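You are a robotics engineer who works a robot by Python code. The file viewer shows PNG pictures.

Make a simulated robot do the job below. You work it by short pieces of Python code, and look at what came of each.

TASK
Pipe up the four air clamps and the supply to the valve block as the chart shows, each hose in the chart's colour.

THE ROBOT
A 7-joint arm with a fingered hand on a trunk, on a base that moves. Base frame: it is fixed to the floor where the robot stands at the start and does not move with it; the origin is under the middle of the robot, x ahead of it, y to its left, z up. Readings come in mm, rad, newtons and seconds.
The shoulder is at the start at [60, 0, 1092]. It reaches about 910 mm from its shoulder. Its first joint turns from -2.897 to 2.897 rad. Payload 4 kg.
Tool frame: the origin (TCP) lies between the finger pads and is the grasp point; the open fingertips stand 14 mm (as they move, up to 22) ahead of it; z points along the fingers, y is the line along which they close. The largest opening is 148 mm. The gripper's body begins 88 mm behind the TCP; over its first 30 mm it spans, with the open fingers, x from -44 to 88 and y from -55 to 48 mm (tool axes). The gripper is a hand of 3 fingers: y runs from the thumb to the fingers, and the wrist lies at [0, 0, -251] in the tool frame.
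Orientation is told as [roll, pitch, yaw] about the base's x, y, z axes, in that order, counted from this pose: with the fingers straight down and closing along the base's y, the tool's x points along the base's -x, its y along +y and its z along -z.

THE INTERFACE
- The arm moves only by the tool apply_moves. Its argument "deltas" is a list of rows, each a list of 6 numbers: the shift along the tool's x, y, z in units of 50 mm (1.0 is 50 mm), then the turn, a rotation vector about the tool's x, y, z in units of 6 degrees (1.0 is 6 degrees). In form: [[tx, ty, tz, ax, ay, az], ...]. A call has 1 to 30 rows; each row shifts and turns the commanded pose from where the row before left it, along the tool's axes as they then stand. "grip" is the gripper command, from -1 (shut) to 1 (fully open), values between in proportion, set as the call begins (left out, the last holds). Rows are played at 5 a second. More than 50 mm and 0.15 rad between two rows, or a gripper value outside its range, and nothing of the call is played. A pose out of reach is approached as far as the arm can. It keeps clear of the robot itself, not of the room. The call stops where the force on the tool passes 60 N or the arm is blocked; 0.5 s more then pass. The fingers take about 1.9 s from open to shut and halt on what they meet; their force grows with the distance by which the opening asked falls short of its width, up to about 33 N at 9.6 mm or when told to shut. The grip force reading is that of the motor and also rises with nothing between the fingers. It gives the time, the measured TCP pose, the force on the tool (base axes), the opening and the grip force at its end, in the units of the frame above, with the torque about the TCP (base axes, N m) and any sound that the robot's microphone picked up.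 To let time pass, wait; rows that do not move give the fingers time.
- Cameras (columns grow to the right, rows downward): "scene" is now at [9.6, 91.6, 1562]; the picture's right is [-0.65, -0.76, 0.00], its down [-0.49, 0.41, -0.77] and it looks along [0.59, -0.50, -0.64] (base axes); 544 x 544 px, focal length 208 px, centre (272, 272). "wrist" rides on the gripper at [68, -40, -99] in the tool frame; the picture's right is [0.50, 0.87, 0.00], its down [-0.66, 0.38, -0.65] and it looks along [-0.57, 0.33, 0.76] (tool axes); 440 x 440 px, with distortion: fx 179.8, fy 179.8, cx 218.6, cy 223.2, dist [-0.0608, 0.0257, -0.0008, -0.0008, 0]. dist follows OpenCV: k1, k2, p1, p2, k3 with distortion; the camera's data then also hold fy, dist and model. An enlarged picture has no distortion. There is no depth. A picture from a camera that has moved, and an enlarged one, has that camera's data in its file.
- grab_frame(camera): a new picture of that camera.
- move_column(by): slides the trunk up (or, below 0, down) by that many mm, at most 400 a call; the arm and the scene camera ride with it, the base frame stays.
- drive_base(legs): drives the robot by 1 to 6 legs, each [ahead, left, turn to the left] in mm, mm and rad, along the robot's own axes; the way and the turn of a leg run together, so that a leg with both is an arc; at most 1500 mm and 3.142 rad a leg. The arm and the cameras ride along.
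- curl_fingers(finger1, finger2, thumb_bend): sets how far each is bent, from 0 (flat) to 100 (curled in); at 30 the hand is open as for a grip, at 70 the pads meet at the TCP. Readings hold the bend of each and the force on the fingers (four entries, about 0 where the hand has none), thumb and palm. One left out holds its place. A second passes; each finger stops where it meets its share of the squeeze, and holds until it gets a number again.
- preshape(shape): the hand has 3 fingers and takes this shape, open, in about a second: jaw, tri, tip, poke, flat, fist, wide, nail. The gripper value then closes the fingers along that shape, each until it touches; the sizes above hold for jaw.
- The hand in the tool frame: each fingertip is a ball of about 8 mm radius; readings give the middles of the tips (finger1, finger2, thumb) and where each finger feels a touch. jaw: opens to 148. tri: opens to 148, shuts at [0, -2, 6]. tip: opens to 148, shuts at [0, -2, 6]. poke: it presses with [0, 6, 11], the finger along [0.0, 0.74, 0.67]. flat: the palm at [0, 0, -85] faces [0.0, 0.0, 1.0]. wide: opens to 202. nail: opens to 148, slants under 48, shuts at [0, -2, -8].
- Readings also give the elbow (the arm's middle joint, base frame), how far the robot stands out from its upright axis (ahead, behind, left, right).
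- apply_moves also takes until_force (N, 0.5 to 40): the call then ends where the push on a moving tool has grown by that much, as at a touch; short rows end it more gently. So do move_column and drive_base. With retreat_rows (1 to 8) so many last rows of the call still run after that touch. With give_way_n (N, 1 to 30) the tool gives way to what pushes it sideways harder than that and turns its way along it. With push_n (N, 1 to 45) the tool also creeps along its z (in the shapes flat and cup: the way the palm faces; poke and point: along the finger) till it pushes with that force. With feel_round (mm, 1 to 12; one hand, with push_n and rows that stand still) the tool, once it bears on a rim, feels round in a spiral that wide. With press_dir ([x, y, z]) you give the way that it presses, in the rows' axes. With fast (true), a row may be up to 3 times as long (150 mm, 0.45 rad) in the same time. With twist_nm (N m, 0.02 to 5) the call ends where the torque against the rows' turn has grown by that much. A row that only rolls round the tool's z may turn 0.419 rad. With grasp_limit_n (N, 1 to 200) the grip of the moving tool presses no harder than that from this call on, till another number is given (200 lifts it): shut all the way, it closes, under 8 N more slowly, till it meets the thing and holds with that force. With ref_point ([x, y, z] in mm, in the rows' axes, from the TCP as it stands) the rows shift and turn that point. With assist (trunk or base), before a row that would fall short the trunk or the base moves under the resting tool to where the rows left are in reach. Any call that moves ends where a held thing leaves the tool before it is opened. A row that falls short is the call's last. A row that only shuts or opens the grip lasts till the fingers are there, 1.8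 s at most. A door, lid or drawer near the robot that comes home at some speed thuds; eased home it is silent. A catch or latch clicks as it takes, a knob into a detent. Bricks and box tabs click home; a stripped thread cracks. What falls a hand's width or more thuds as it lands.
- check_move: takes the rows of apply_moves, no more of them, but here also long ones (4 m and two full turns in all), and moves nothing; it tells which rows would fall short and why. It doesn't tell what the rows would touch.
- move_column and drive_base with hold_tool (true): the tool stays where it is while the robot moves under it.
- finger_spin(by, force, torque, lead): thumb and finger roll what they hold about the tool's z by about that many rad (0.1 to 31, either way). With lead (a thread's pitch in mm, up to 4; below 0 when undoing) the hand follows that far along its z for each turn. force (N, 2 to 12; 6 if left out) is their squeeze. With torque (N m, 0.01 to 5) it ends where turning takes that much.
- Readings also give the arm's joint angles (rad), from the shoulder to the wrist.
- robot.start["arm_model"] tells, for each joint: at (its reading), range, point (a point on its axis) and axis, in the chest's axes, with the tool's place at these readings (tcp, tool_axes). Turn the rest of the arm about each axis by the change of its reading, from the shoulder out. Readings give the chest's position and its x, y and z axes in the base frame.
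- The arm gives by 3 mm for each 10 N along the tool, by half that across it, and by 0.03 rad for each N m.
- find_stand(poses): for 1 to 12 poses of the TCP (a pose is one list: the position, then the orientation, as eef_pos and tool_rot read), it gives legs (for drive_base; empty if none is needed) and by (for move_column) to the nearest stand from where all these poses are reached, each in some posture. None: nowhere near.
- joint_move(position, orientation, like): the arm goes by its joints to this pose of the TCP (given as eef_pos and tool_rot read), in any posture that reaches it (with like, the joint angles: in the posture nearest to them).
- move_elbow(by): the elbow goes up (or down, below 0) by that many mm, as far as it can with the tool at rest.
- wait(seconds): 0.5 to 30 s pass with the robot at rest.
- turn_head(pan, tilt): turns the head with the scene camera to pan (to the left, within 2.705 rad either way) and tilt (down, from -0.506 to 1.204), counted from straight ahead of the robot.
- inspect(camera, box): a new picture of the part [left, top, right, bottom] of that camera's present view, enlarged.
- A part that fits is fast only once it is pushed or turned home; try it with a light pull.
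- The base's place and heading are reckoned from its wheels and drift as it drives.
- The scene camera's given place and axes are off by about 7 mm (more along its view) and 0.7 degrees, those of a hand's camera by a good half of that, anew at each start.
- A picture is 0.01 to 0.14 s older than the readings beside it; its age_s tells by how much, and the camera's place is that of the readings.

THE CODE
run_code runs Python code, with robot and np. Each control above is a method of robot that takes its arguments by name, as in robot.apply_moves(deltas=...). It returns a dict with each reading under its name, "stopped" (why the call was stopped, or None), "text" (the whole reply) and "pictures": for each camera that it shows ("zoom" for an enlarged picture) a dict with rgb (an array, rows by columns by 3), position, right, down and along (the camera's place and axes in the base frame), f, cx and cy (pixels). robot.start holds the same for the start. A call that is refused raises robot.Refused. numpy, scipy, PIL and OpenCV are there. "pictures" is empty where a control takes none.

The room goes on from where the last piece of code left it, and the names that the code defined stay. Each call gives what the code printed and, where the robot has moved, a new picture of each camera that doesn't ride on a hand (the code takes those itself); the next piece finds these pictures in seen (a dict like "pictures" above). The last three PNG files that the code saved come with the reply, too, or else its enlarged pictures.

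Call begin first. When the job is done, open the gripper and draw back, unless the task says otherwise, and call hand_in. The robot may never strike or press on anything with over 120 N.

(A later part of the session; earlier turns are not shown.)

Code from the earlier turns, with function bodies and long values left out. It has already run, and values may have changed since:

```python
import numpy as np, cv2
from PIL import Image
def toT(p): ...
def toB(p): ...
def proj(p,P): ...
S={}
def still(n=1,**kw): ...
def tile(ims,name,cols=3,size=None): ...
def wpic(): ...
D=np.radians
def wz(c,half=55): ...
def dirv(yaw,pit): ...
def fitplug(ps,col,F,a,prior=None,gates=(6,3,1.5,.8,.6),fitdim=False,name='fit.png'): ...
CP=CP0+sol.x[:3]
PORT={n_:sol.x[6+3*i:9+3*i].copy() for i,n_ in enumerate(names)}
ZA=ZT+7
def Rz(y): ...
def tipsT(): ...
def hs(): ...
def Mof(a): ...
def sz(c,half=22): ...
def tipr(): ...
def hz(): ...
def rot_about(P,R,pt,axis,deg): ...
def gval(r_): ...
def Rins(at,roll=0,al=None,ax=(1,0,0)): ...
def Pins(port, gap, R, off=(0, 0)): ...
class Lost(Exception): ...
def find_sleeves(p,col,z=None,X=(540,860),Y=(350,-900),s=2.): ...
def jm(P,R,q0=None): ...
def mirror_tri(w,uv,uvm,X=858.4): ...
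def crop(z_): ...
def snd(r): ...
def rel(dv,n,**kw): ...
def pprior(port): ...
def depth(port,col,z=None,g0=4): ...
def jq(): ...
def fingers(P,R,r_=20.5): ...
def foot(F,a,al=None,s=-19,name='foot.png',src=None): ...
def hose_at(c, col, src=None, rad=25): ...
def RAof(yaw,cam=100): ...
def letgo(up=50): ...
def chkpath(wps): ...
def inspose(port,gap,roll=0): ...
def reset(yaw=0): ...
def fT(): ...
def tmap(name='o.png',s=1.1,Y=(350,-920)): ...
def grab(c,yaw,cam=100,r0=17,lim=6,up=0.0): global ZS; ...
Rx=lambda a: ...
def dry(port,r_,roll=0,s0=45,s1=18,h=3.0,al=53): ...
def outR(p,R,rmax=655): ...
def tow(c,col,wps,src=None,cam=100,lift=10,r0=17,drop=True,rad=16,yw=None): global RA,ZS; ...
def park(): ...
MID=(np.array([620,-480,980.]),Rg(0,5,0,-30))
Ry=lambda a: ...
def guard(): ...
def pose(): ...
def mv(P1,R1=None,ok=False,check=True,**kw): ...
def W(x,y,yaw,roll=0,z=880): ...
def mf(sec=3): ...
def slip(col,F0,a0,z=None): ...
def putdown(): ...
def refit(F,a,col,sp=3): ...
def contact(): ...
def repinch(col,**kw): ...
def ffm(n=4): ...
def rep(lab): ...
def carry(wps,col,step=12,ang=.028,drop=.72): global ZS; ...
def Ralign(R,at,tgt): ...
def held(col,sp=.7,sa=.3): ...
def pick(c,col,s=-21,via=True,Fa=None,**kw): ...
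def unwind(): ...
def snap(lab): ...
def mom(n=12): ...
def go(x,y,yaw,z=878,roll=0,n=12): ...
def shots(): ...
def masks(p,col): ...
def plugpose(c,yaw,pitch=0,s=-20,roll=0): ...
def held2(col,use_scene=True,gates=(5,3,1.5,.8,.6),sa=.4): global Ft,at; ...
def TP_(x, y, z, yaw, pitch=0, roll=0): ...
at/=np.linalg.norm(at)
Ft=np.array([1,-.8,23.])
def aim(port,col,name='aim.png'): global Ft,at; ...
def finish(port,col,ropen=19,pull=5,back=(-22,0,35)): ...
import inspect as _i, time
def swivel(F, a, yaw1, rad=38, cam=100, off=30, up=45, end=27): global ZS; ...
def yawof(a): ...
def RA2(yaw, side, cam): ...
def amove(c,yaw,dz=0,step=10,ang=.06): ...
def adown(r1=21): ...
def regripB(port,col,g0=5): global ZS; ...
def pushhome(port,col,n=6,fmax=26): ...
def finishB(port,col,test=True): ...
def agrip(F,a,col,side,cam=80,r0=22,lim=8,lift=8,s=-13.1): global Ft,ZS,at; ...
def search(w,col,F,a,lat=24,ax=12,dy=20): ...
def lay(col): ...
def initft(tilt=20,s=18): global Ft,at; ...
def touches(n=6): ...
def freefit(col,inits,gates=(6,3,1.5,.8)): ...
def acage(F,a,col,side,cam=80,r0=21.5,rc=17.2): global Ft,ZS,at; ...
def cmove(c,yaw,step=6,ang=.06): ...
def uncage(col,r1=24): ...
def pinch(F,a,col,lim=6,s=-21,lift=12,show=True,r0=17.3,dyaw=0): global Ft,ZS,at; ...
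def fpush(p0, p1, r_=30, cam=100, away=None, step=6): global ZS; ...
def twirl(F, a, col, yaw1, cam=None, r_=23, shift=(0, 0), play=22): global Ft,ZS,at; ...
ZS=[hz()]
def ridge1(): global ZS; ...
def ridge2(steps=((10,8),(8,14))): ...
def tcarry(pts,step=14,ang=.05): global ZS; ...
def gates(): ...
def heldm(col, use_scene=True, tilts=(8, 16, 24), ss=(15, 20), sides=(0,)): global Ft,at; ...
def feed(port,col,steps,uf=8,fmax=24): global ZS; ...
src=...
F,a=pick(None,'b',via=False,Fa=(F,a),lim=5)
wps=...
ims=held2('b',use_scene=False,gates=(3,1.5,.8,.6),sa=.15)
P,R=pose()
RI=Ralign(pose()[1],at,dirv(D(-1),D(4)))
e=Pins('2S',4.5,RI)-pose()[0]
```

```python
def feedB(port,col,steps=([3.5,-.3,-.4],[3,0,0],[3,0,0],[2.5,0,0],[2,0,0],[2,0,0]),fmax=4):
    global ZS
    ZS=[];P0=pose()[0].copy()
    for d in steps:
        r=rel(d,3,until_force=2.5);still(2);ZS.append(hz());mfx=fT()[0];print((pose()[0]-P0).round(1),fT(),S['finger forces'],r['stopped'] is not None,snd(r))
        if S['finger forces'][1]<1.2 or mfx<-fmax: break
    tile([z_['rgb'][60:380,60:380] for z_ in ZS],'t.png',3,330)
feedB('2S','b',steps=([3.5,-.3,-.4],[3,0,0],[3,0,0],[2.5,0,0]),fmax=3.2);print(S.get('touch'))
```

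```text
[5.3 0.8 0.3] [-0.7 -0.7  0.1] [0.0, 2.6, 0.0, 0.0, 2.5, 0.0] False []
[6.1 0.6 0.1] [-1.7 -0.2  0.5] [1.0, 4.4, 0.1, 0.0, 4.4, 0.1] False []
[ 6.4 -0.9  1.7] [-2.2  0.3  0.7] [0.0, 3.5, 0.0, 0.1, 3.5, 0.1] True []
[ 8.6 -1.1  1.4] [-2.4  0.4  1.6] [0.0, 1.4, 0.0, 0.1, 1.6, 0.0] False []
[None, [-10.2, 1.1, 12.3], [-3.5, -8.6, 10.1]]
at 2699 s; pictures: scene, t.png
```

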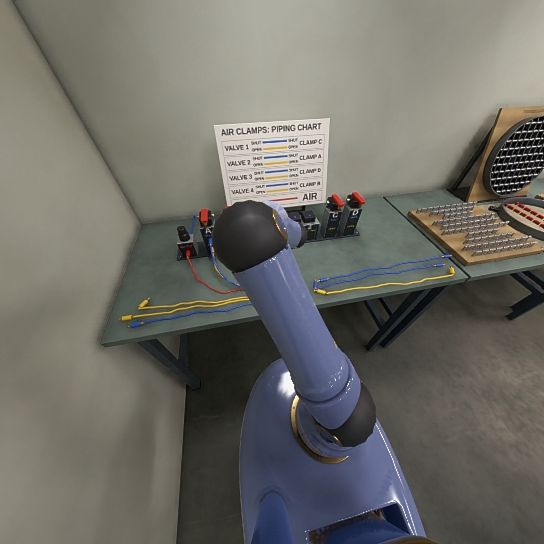

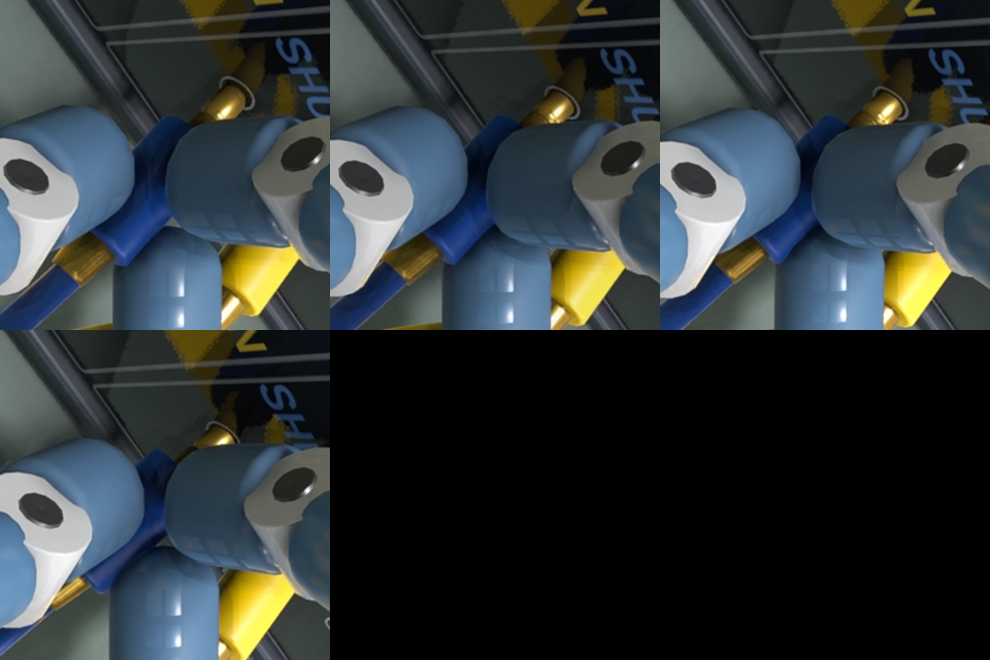

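```python
z=ZS[-1];pt=PORT['2S'];best=None
for pit in (12,20,28):
    a0=dirv(0,D(pit));F0=pt-11*a0
    def pr(F_,a_):
        q=F_+a_*(pt[0]-F_[0])/a_[0];return np.r_[(q-pt)[1:]/.6,a_[1]/.1]
    F_,a_,inf=fitplug([z],'b',F0,a0,prior=pr,gates=(3,1.5,.8,.6),name=None)
    print((F_-pt).round(1),np.degrees(np.arcsin(a_[2])).round(1),round(yawof(a_),1),inf['n'],inf['rms'])
    if best is None or inf['n'][0]>best[0]: best=(inf['n'][0],F_,a_,inf)
print(((tipsT()-best[1])@Mof(best[2])).round(1));Image.fromarray(best[3]['ims'][0][60:760,100:800]).save('fit.png')
```

```text
[-9.6 -1.  -4.2] 23.8 5.1 [67] 0.135
[-11.6   0.7  -3.6] 17.7 -4.8 [72] 0.133
[-10.9   0.3  -4. ] 20.8 -2.9 [70] 0.135
[[ -1.8  -1.2  17.1]
 [-14.3 -13.7   9.7]
 [-16.3   8.3   9.6]]
at 2699 s; pictures: fit.png
```

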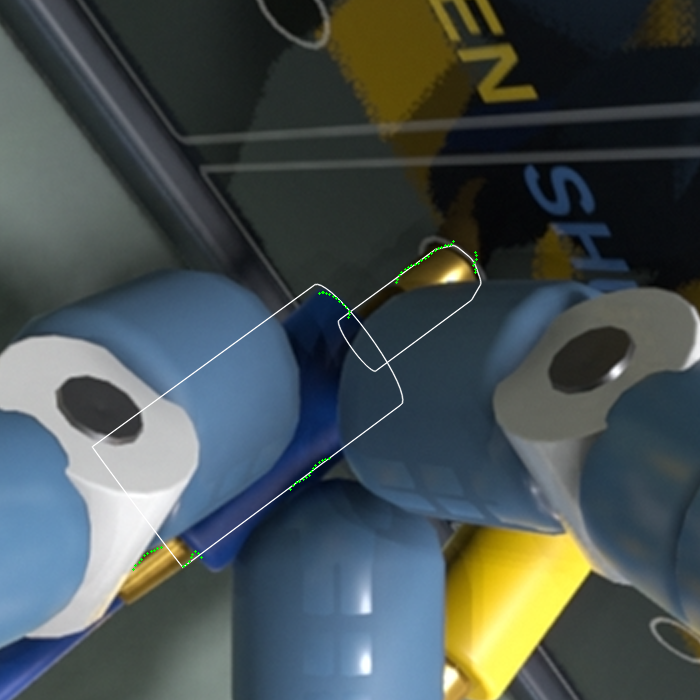

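```python
ZS=[]
for d in ([-.8,0,3],[-.8,0,3],[-.3,0,3],[0,0,3]):
    r=rel(d,3);still(1);ZS.append(hz());print(fT(),S['finger forces'],S.get('touch'))
    if S['finger forces'][1]<.3: break
tile([z_['rgb'][60:380,60:380] for z_ in ZS],'t.png',4,330)
```

```text
[0.7 0.1 0. ] [0.1, 0.1, 0.1, 0.0, 0.0, 0.0] None
at 2701 s; pictures: scene, t.png
```

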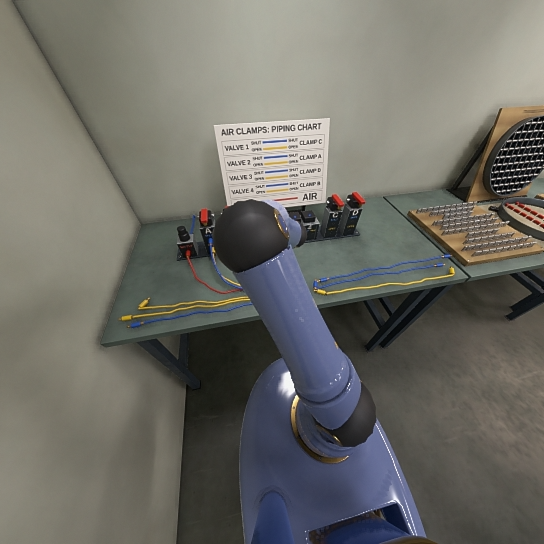

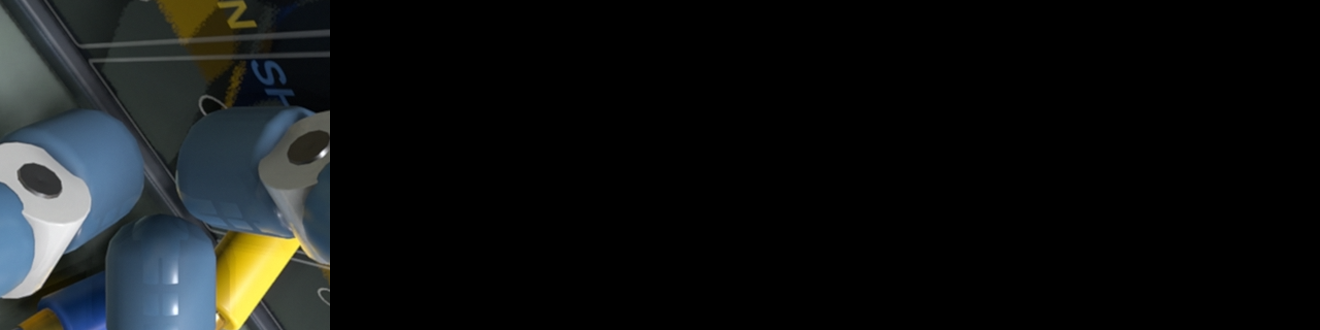

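```python
rel([-25,0,40],5,until_force=4);unwind();park();zs=tmap(Y=(100,-700),s=1.6);Image.fromarray(sz(np.array([810,-270,ZA]),22)['rgb']).save('z.png')
```

```text
jm [0.54 0.03 0.06 1.78 0.09 1.18 0.54] [0.438, 0.026, -0.038, 1.789, 0.084, 1.175, 0.545] None
at 2714 s; pictures: scene, o.png, z.png
```

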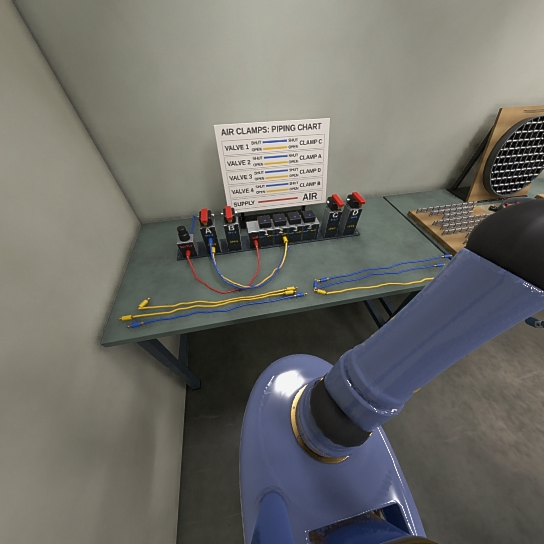

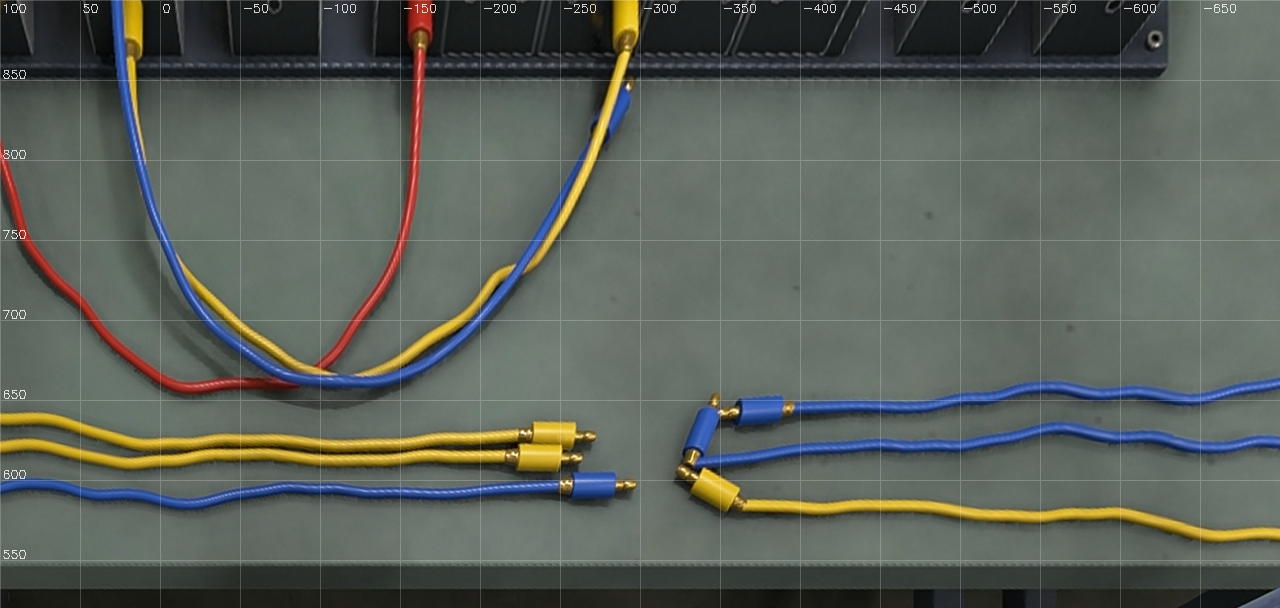

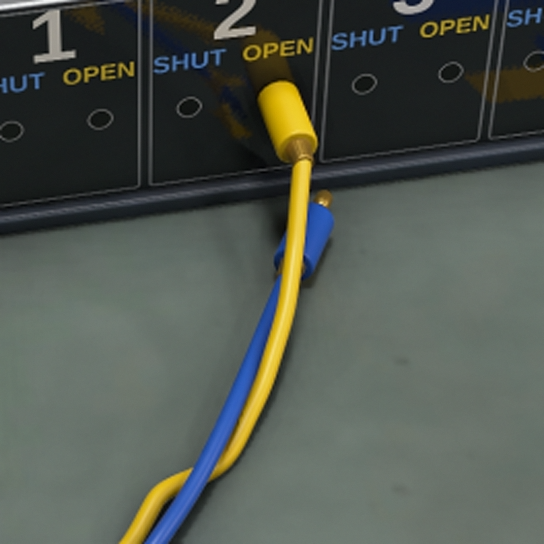

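```python
def cmask(p,col):
    im=cv2.GaussianBlur(np.asarray(p['rgb']).astype(np.float32),(0,0),0.8);R_,G_,B_=im[...,0],im[...,1],im[...,2];V=im.max(2)+8
    return {'r':((R_-G_)/V>0.4),'y':((R_-B_)/V>0.5)&((R_-G_)/V<0.35),'b':((B_-G_)/V>0.33)&(B_>R_)}[col]&(V>45)
def carve(ps,col,X,Y,Z,st=2.):
    G=np.stack(np.meshgrid(np.arange(*X,st),np.arange(*Y,st),np.arange(*Z,st),indexing='ij'),-1).reshape(-1,3);ok=np.ones(len(G),bool)
    for p in ps:
        m=cv2.dilate(cmask(p,col).astype(np.uint8),np.ones((3,3),np.uint8));uv=proj(p,toB(G)).round().astype(int)
        ins=(uv.min(1)>=0)&(uv[:,0]<m.shape[1])&(uv[:,1]<m.shape[0]);v=np.zeros(len(G),bool);v[ins]=m[uv[ins,1],uv[ins,0]]>0;ok&=v
    return G[ok]
s1=sz(np.array([740,-20,880.]),35)
still(1,grip=gval(40),grasp_limit_n=200);mv(*MID);mv([715,-15,960],RA2(20,-1,100));still(1);w1=wz(np.array([730,-15,885.]),110)
for col in 'by':
    G=carve([s1,w1],col,(660,800),(-80,40),(842,935))
    for x in range(670,800,15):
        g=G[np.abs(G[:,0]-x)<2]
        if len(g): print(col,g.mean(0).round(0),g.std(0).round(0))
tile([s1['rgb'],w1['rgb']],'t.png',2,500)
```

```text
b [670. -44. 869.] [ 0.  8. 12.]
b [685. -27. 874.] [ 1.  8. 18.]
b [700. -20. 869.] [ 0.  7. 17.]
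b [715.  -8. 886.] [ 1.  4. 11.]
b [730.  -2. 894.] [ 0.  3. 10.]
b [745.   3. 905.] [1. 2. 8.]
y [685. -45. 864.] [ 1.  9. 13.]
y [700. -31. 861.] [ 0.  7. 12.]
y [716. -21. 846.] [0. 1. 2.]
y [730. -16. 846.] [0. 1. 3.]
y [775.   5. 878.] [1. 1. 2.]
y [790.   8. 871.] [0. 0. 6.]
at 2721 s; pictures: scene, t.png
```

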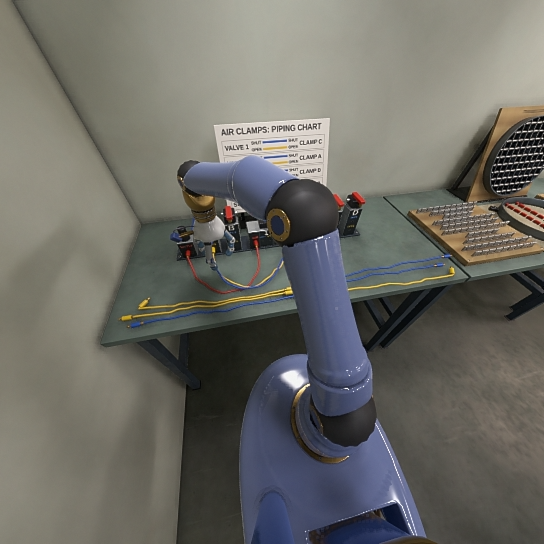

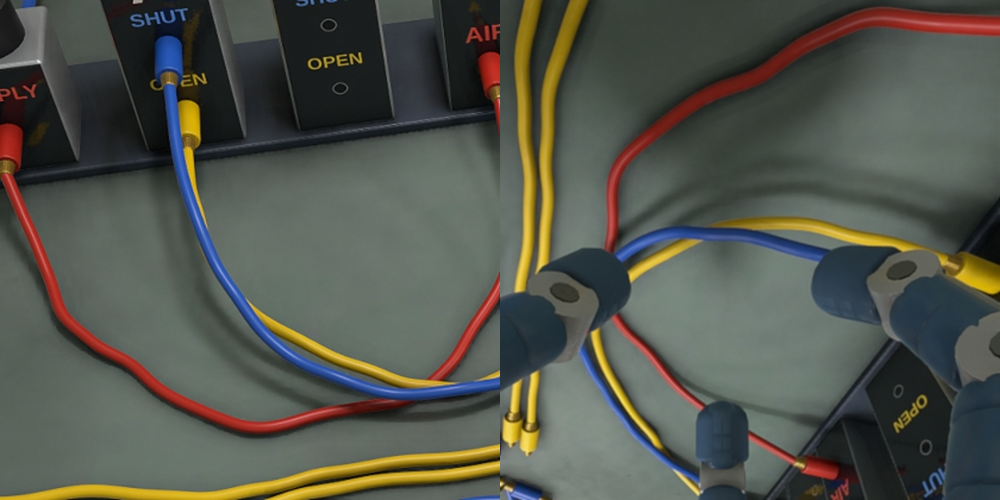

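```python
RG=RA2(20,+1,50);print(yawof(RG@CP))
still(1,grip=gval(26));mv([742,2,945],RG);ZS=[hz()];r=mv([742,2,890],RG,step=6,until_force=2);ZS.append(hz())
still(1,grip=gval(8.8),grasp_limit_n=6);still(2);hs();ZS.append(hz())
wps=[([715,-10,900],12),([682,-45,912],32),([660,-100,926],55),([652,-160,945],75)]
for p,dy in wps:
    r=mv(p,Rz(D(dy))@RG,step=8,ang=.06,until_force=4);still(1);ZS.append(hz());print(p,fT(),S['finger forces'],r['stopped'] is not None)
    if r['stopped']: break
tile([z_['rgb'] for z_ in ZS],'t.png',4,300);Image.fromarray(wpic()['rgb']).resize((600,600)).save('w.png')
```

```text
49.3087353705781
bend [70.0, 70.0, 70.0] ff [0.0, 0.1, 0.0, 0.0, 0.1, 0.0] gf 6.2 tips [[7.4, 4.1, 5.9], [-6.2, 3.4, 5.7], [0.0, -5.2, 6.4]] touch None
[715, -10, 900] [ 0.2 -0.8  1.3] [0.1, 0.0, 0.1, 0.0, 0.0, 0.0] False
[682, -45, 912] [-0.1 -0.4 -0.1] [0.1, 0.0, 0.0, 0.0, 0.0, 0.1] False
STOP stopped in row 8: the force on the tool changed by as much as was asked; the commanded pose now lies on the row's line, as far along as the tool got
[660, -100, 926] [ 3.5  1.6 -0.9] [0.0, 0.0, 0.0, 0.0, 0.0, 0.0] True
at 2738 s; pictures: scene, t.png, w.png
```

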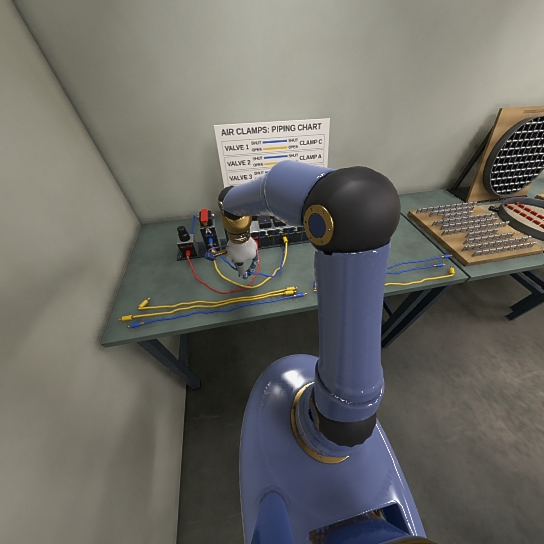

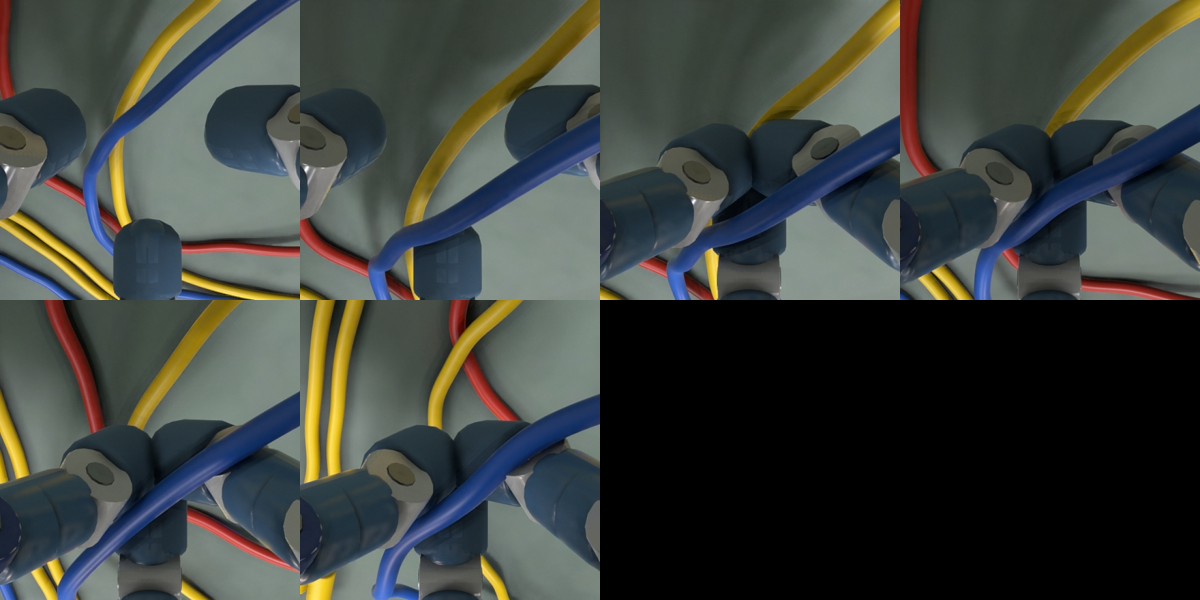

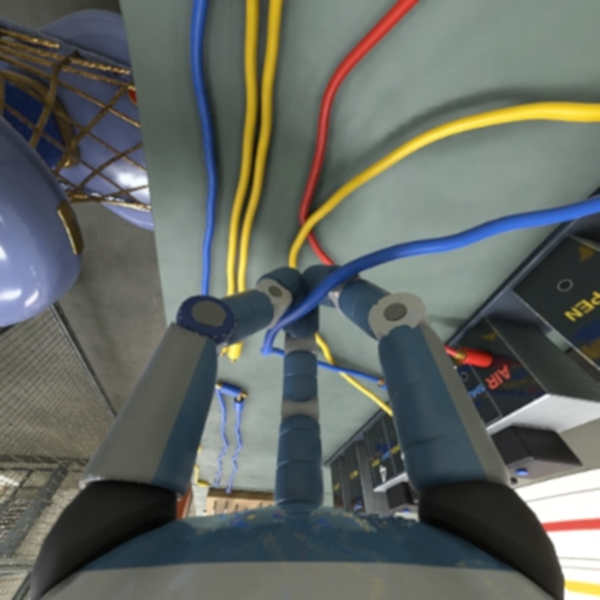

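```python
P,R=pose();print(P.round(0));still(1,grip=gval(9.6),grasp_limit_n=200)
mv(P+[5,2,0],Rz(D(28))@RG,step=8,ang=.06,until_force=5);still(2);print(fT());hs()
z=sz(np.array([760,-200,860.]),40);w=wpic();tile([z['rgb'],w['rgb']],'t.png',2,640)
```

```text
[660. -97. 927.]
[-0.9 -0.4 -0.7]
bend [69.0, 69.0, 69.0] ff [0.0, 0.0, 0.1, 0.0, 0.1, 0.0] gf 0.1 tips [[7.8, 5.3, 6.1], [-7.5, 5.8, 5.8], [0.3, -9.2, 6.3]] touch None
at 2742 s; pictures: scene, t.png
```

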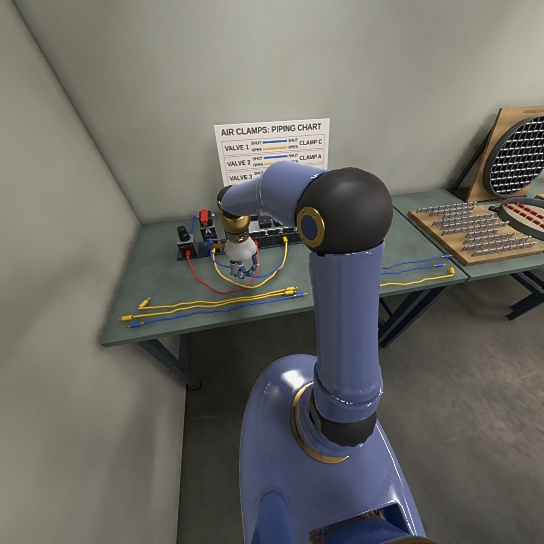

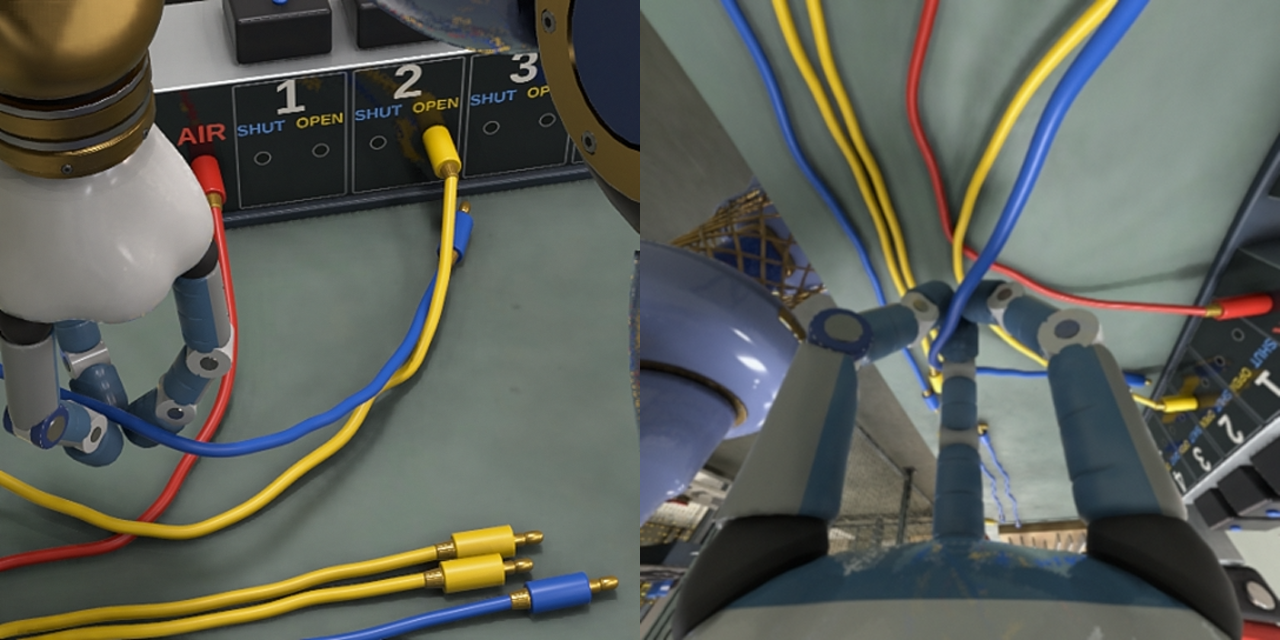

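```python
still(1,grip=gval(10.5),grasp_limit_n=200);ZS=[];sc=[]
wps=[([655,-125,935],36),([645,-160,945],46),([635,-195,958],56),([628,-230,970],66)]
for p,dy in wps:
    r=mv(p,Rz(D(dy))@RG,step=6,ang=.05,until_force=4);still(1);ZS.append(wpic());print(p,pose()[0].round(0),fT(),S['finger forces'],r['stopped'] is not None)
    if r['stopped']: break
tile([z_['rgb'][60:440,30:410] for z_ in ZS],'t.png',4,340);Image.fromarray(sz(np.array([760,-220,860.]),40)['rgb']).save('z.png')
```

```text
[655, -125, 935] [ 655. -124.  935.] [ 0.2  1.  -0.4] [0.0, 0.0, 0.0, 0.0, 0.1, 0.0] False
STOP stopped in row 7: the force on the tool changed by as much as was asked; the commanded pose now lies on the row's line, as far along as the tool got
[645, -160, 945] [ 646. -157.  944.] [2.  2.5 0.2] [0.1, 0.0, 0.0, 0.0, 0.0, 0.0] True
at 2748 s; pictures: scene, t.png, z.png
```

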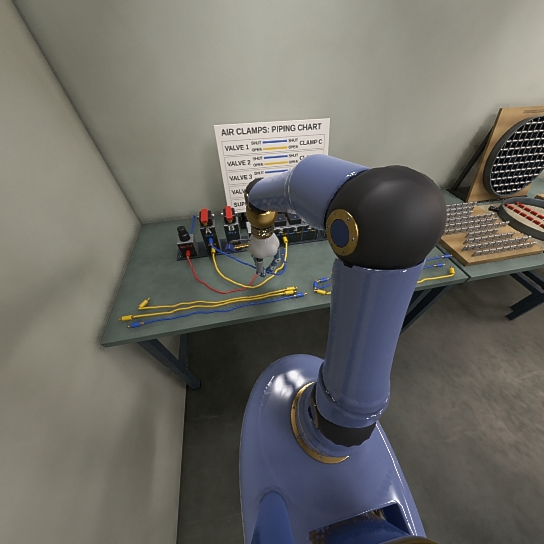

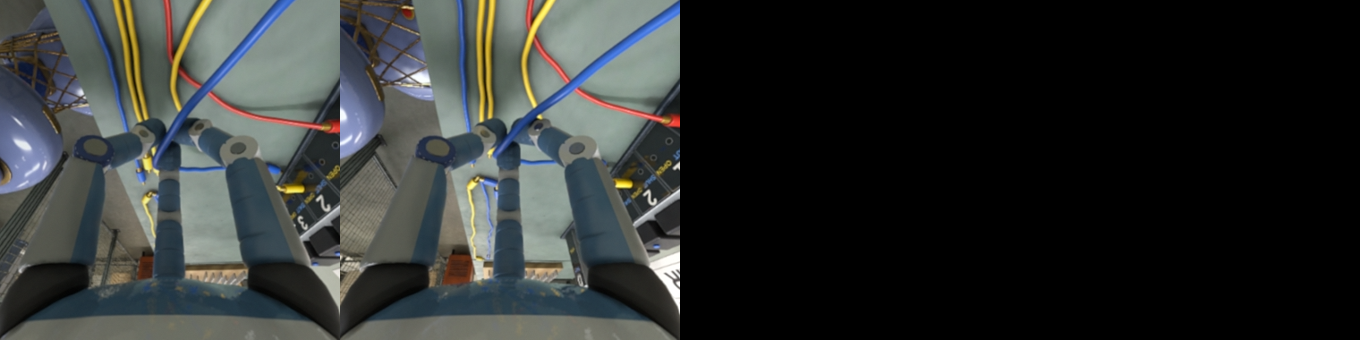

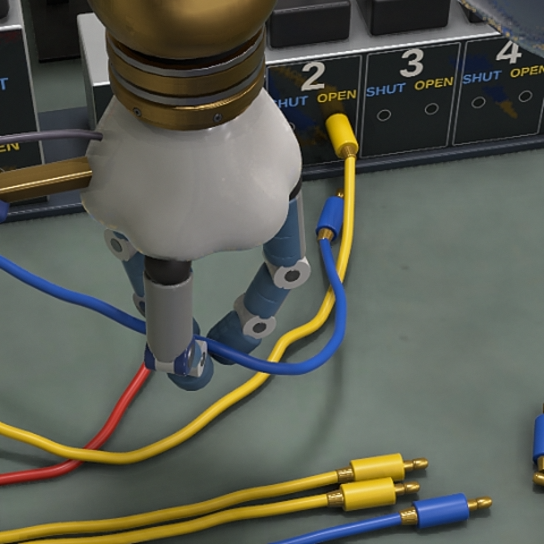

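```python
z0=sz(np.array([815,5,920.]),18);sc=[z0]
wps=[([648,-140,965],46),([650,-122,995],42),([655,-112,1020],36)]
for p,dy in wps:
    r=mv(p,Rz(D(dy))@RG,step=6,ang=.05,until_force=4.5);still(1);sc.append(sz(np.array([730,-220,860.]),45));print(p,pose()[0].round(0),fT(),r['stopped'] is not None)
    if r['stopped']: break
tile([z_['rgb'] for z_ in sc],'t.png',2,520)
```

```text
[648, -140, 965] [ 648. -142.  965.] [0.6 1.  0.2] False
[650, -122, 995] [ 649. -121.  996.] [ 0.7 -0.3  0.5] False
[655, -112, 1020] [ 655. -113. 1020.] [ 0.1 -0.6 -1.6] False
at 2755 s; pictures: scene, t.png
```

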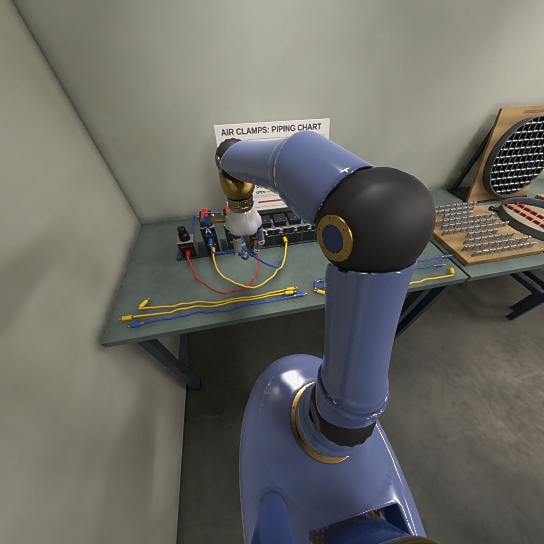

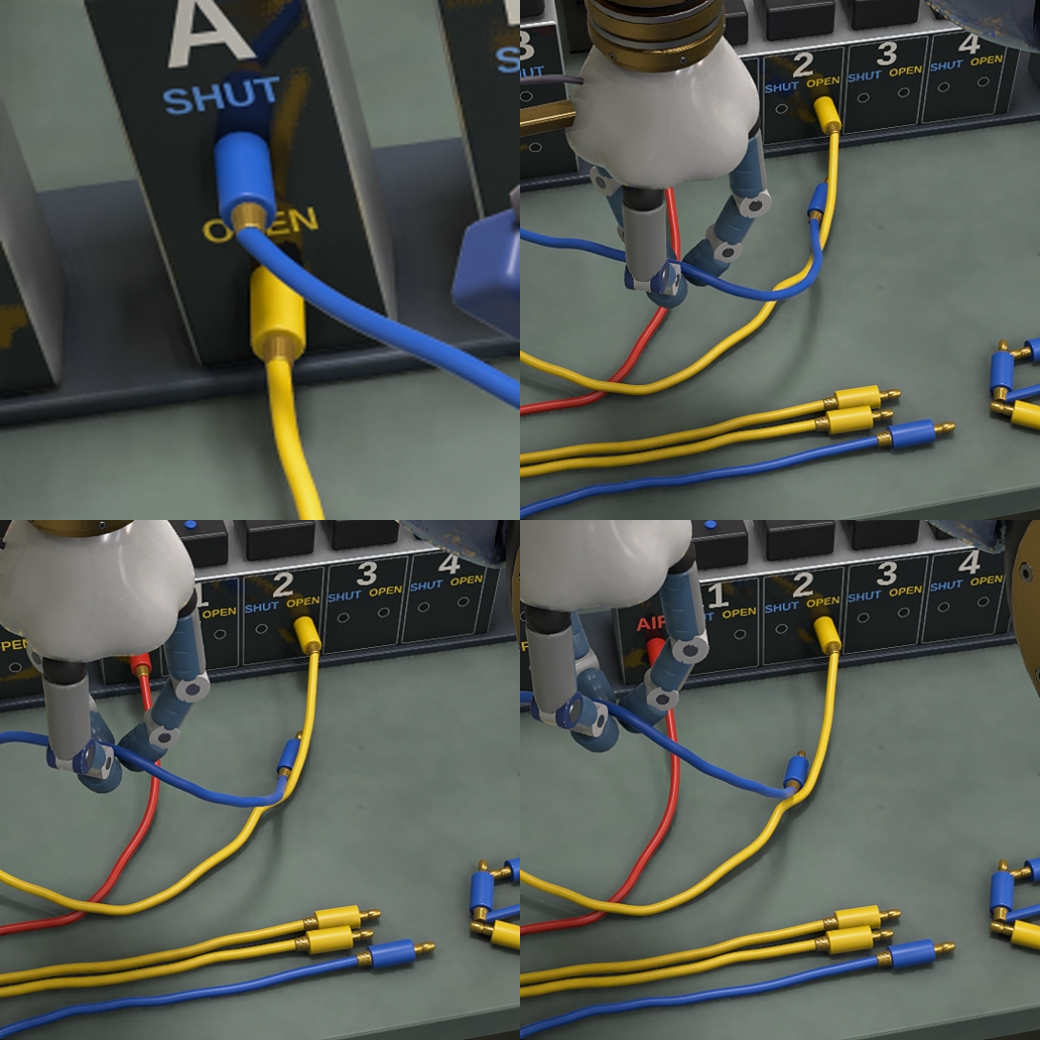

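```python
sc=[]
wps=[([640,-90,1035],32),([630,-100,1030],34),([645,-135,1015],40),([655,-160,985],48)]
for p,dy in wps:
    r=mv(p,Rz(D(dy))@RG,step=6,ang=.05,until_force=4.5);still(1);sc.append(sz(np.array([710,-240,860.]),48));print(p,pose()[0].round(0),fT(),r['stopped'] is not None)
    if r['stopped']: break
tile([z_['rgb'] for z_ in sc],'t.png',2,520)
```

```text
[640, -90, 1035] [ 641.  -91. 1035.] [ 0.1  0.2 -1.3] False
[630, -100, 1030] [ 630.  -97. 1029.] [ 1.8  0.8 -1.2] False
[645, -135, 1015] [ 646. -135. 1016.] [ 1.4  0.5 -1. ] False
[655, -160, 985] [ 654. -162.  984.] [1.6 0.9 0.1] False
at 2764 s; pictures: scene, t.png
```

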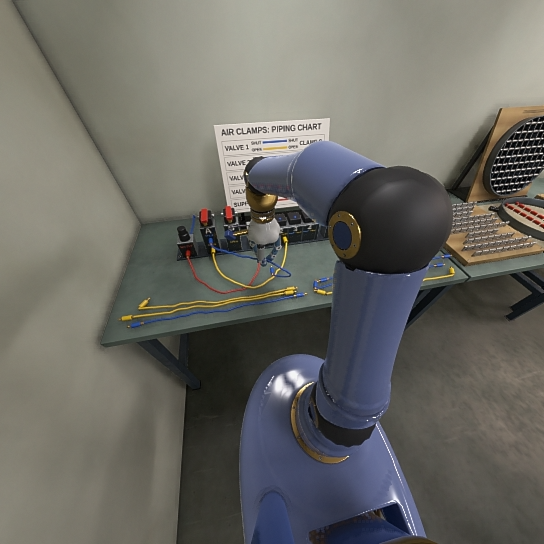

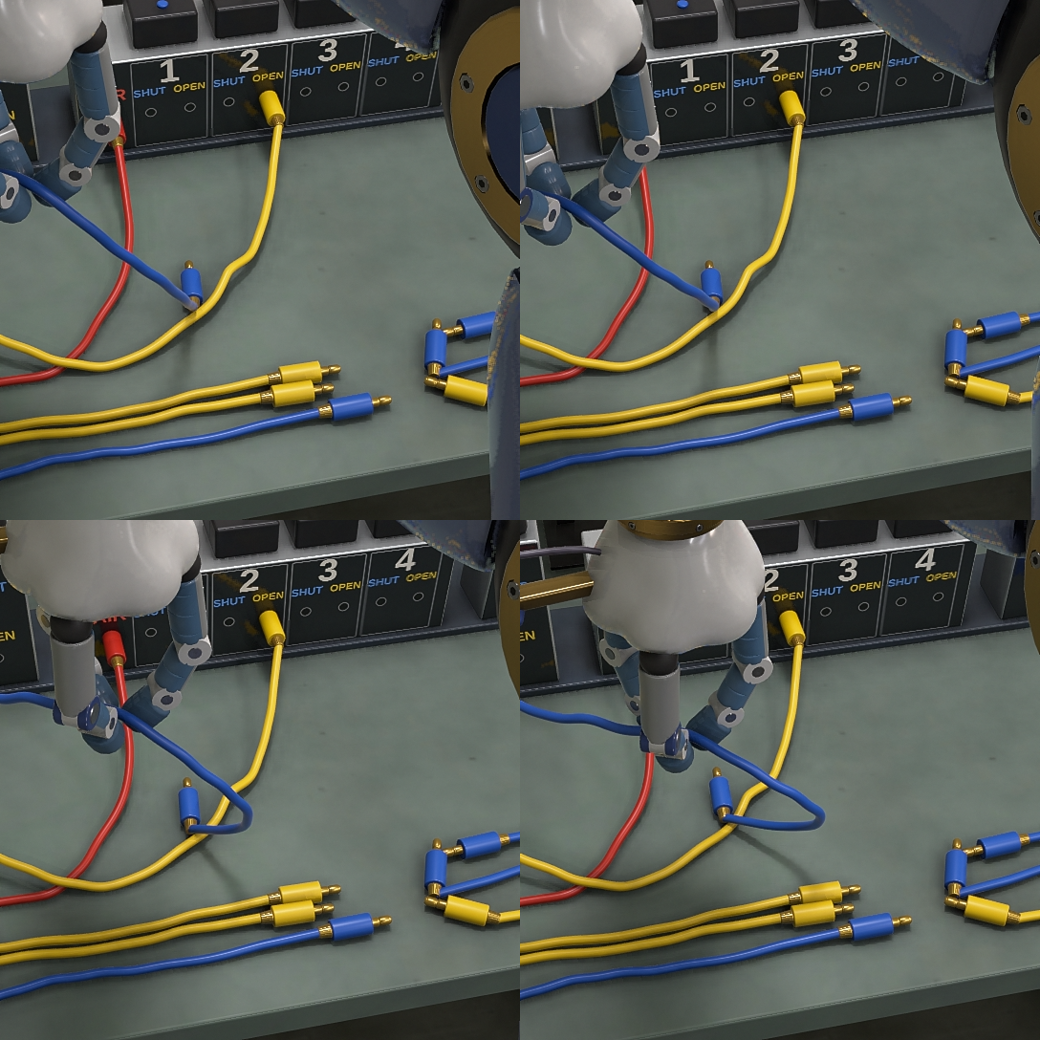

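```python
sc=[]
wps=[([668,-145,1025],48),([685,-128,1060],48),([702,-116,1085],48)]
print(chkpath([(p,Rz(D(dy))@RG) for p,dy in wps]))
for p,dy in wps:
    r=mv(p,Rz(D(dy))@RG,step=6,ang=.05,until_force=4.5);still(1);sc.append(sz(np.array([710,-220,880.]),48));print(p,pose()[0].round(0),fT(),r['stopped'] is not None)
    if r['stopped']: break
tile([z_['rgb'] for z_ in sc]+[wpic()['rgb']],'t.png',2,520)
```

```text
every row is in reach
[668, -145, 1025] [ 669. -144. 1026.] [-0.7 -0.9 -0.6] False
[685, -128, 1060] [ 685. -130. 1061.] [-0.4  1.1 -0.9] False
[702, -116, 1085] [ 702. -115. 1085.] [ 0.4  0.1 -0.7] False
at 2772 s; pictures: scene, t.png
```

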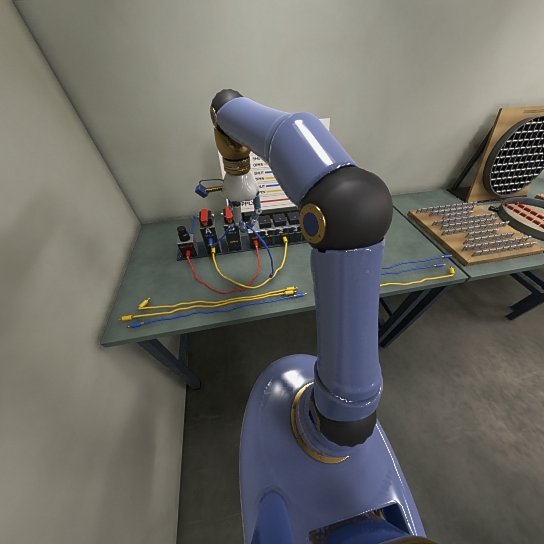

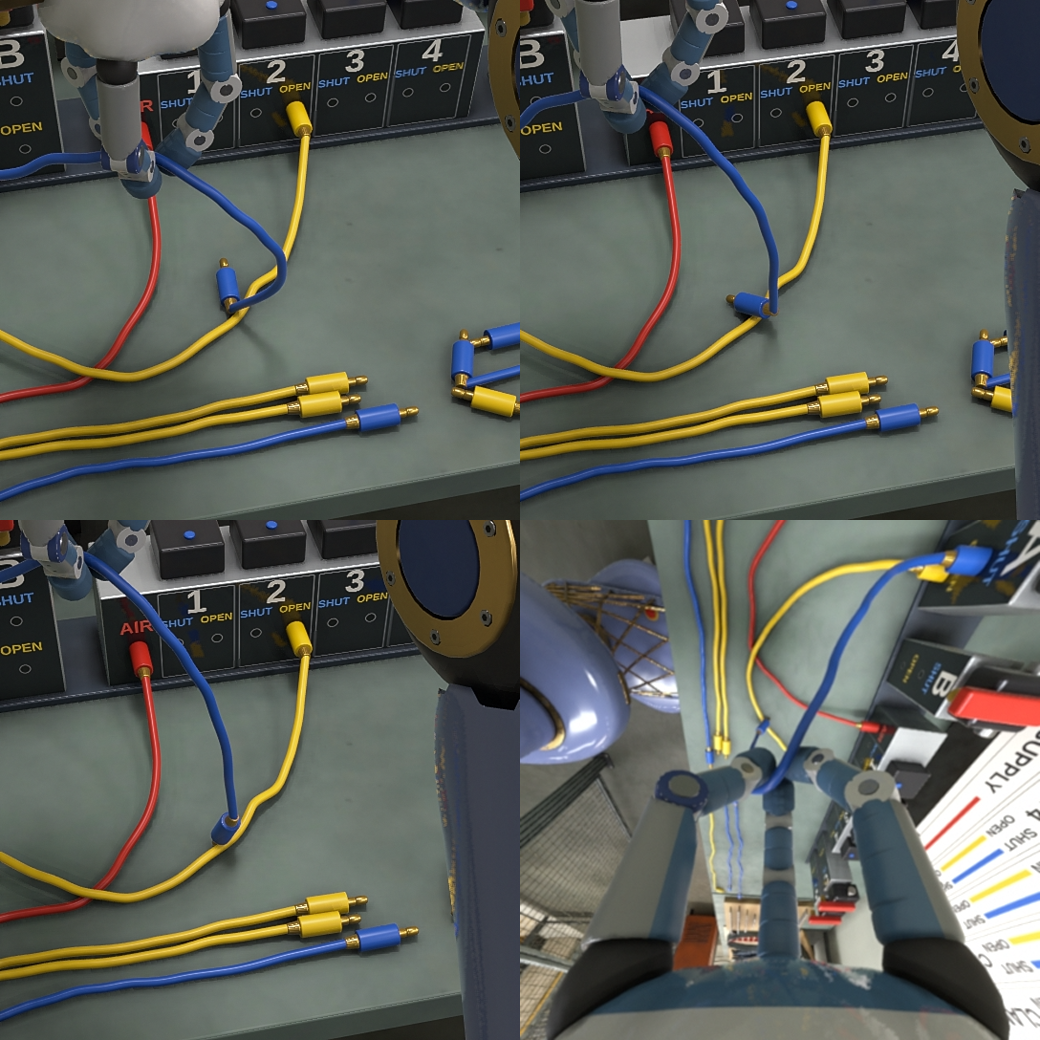

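```python
sc=[]
wps=[([700,-135,1083],52),([700,-152,1066],56),([690,-165,1040],58),([680,-180,1005],60)]
for p,dy in wps:
    r=mv(p,Rz(D(dy))@RG,step=6,ang=.05,until_force=5);still(1);sc.append(sz(np.array([700,-250,870.]),48));print(p,pose()[0].round(0),fT(),r['stopped'] is not None)
tile([z_['rgb'] for z_ in sc],'t.png',2,520)
```

```text
[700, -135, 1083] [ 699. -135. 1082.] [ 1.2  1.7 -1.5] False
[700, -152, 1066] [ 700. -151. 1066.] [ 1.1  1.1 -0.5] False
[690, -165, 1040] [ 691. -165. 1041.] [ 1.4  1.3 -1.1] False
[680, -180, 1005] [ 681. -181. 1004.] [ 1.2  1.8 -1.5] False
at 2780 s; pictures: scene, t.png
```

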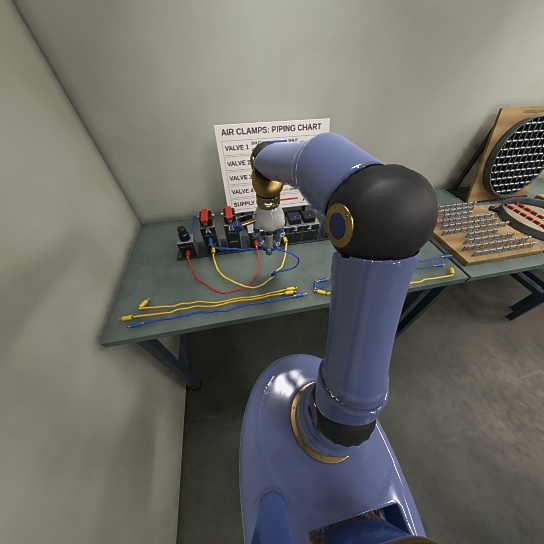

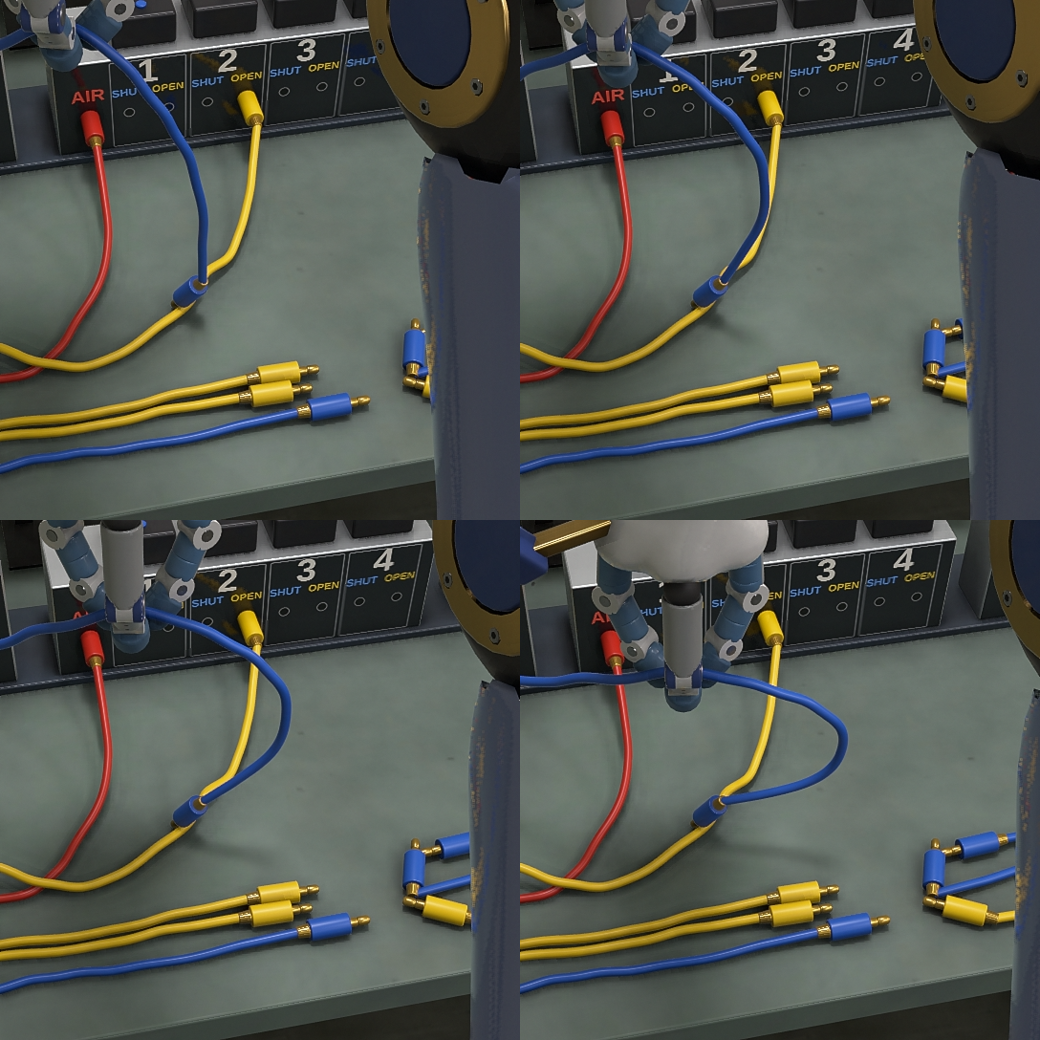

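```python
sc=[]
wps=[([672,-188,975],58),([668,-190,945],56),([668,-190,915],54),([668,-188,890],52)]
for p,dy in wps:
    r=mv(p,Rz(D(dy))@RG,step=6,ang=.05,until_force=5);still(1);sc.append(sz(np.array([700,-290,860.]),48));print(p,pose()[0].round(0),fT(),r['stopped'] is not None)
tile([z_['rgb'] for z_ in sc],'t.png',2,520)
```

```text
[672, -188, 975] [ 670. -188.  977.] [1.4 1.7 0.5] False
[668, -190, 945] [ 669. -190.  942.] [ 0.6  0.2 -0.3] False
[668, -190, 915] [ 668. -191.  916.] [-0.5  0.7  0. ] False
[668, -188, 890] [ 669. -188.  889.] [-0.4  0.4  0.2] False
at 2789 s; pictures: scene, t.png
```

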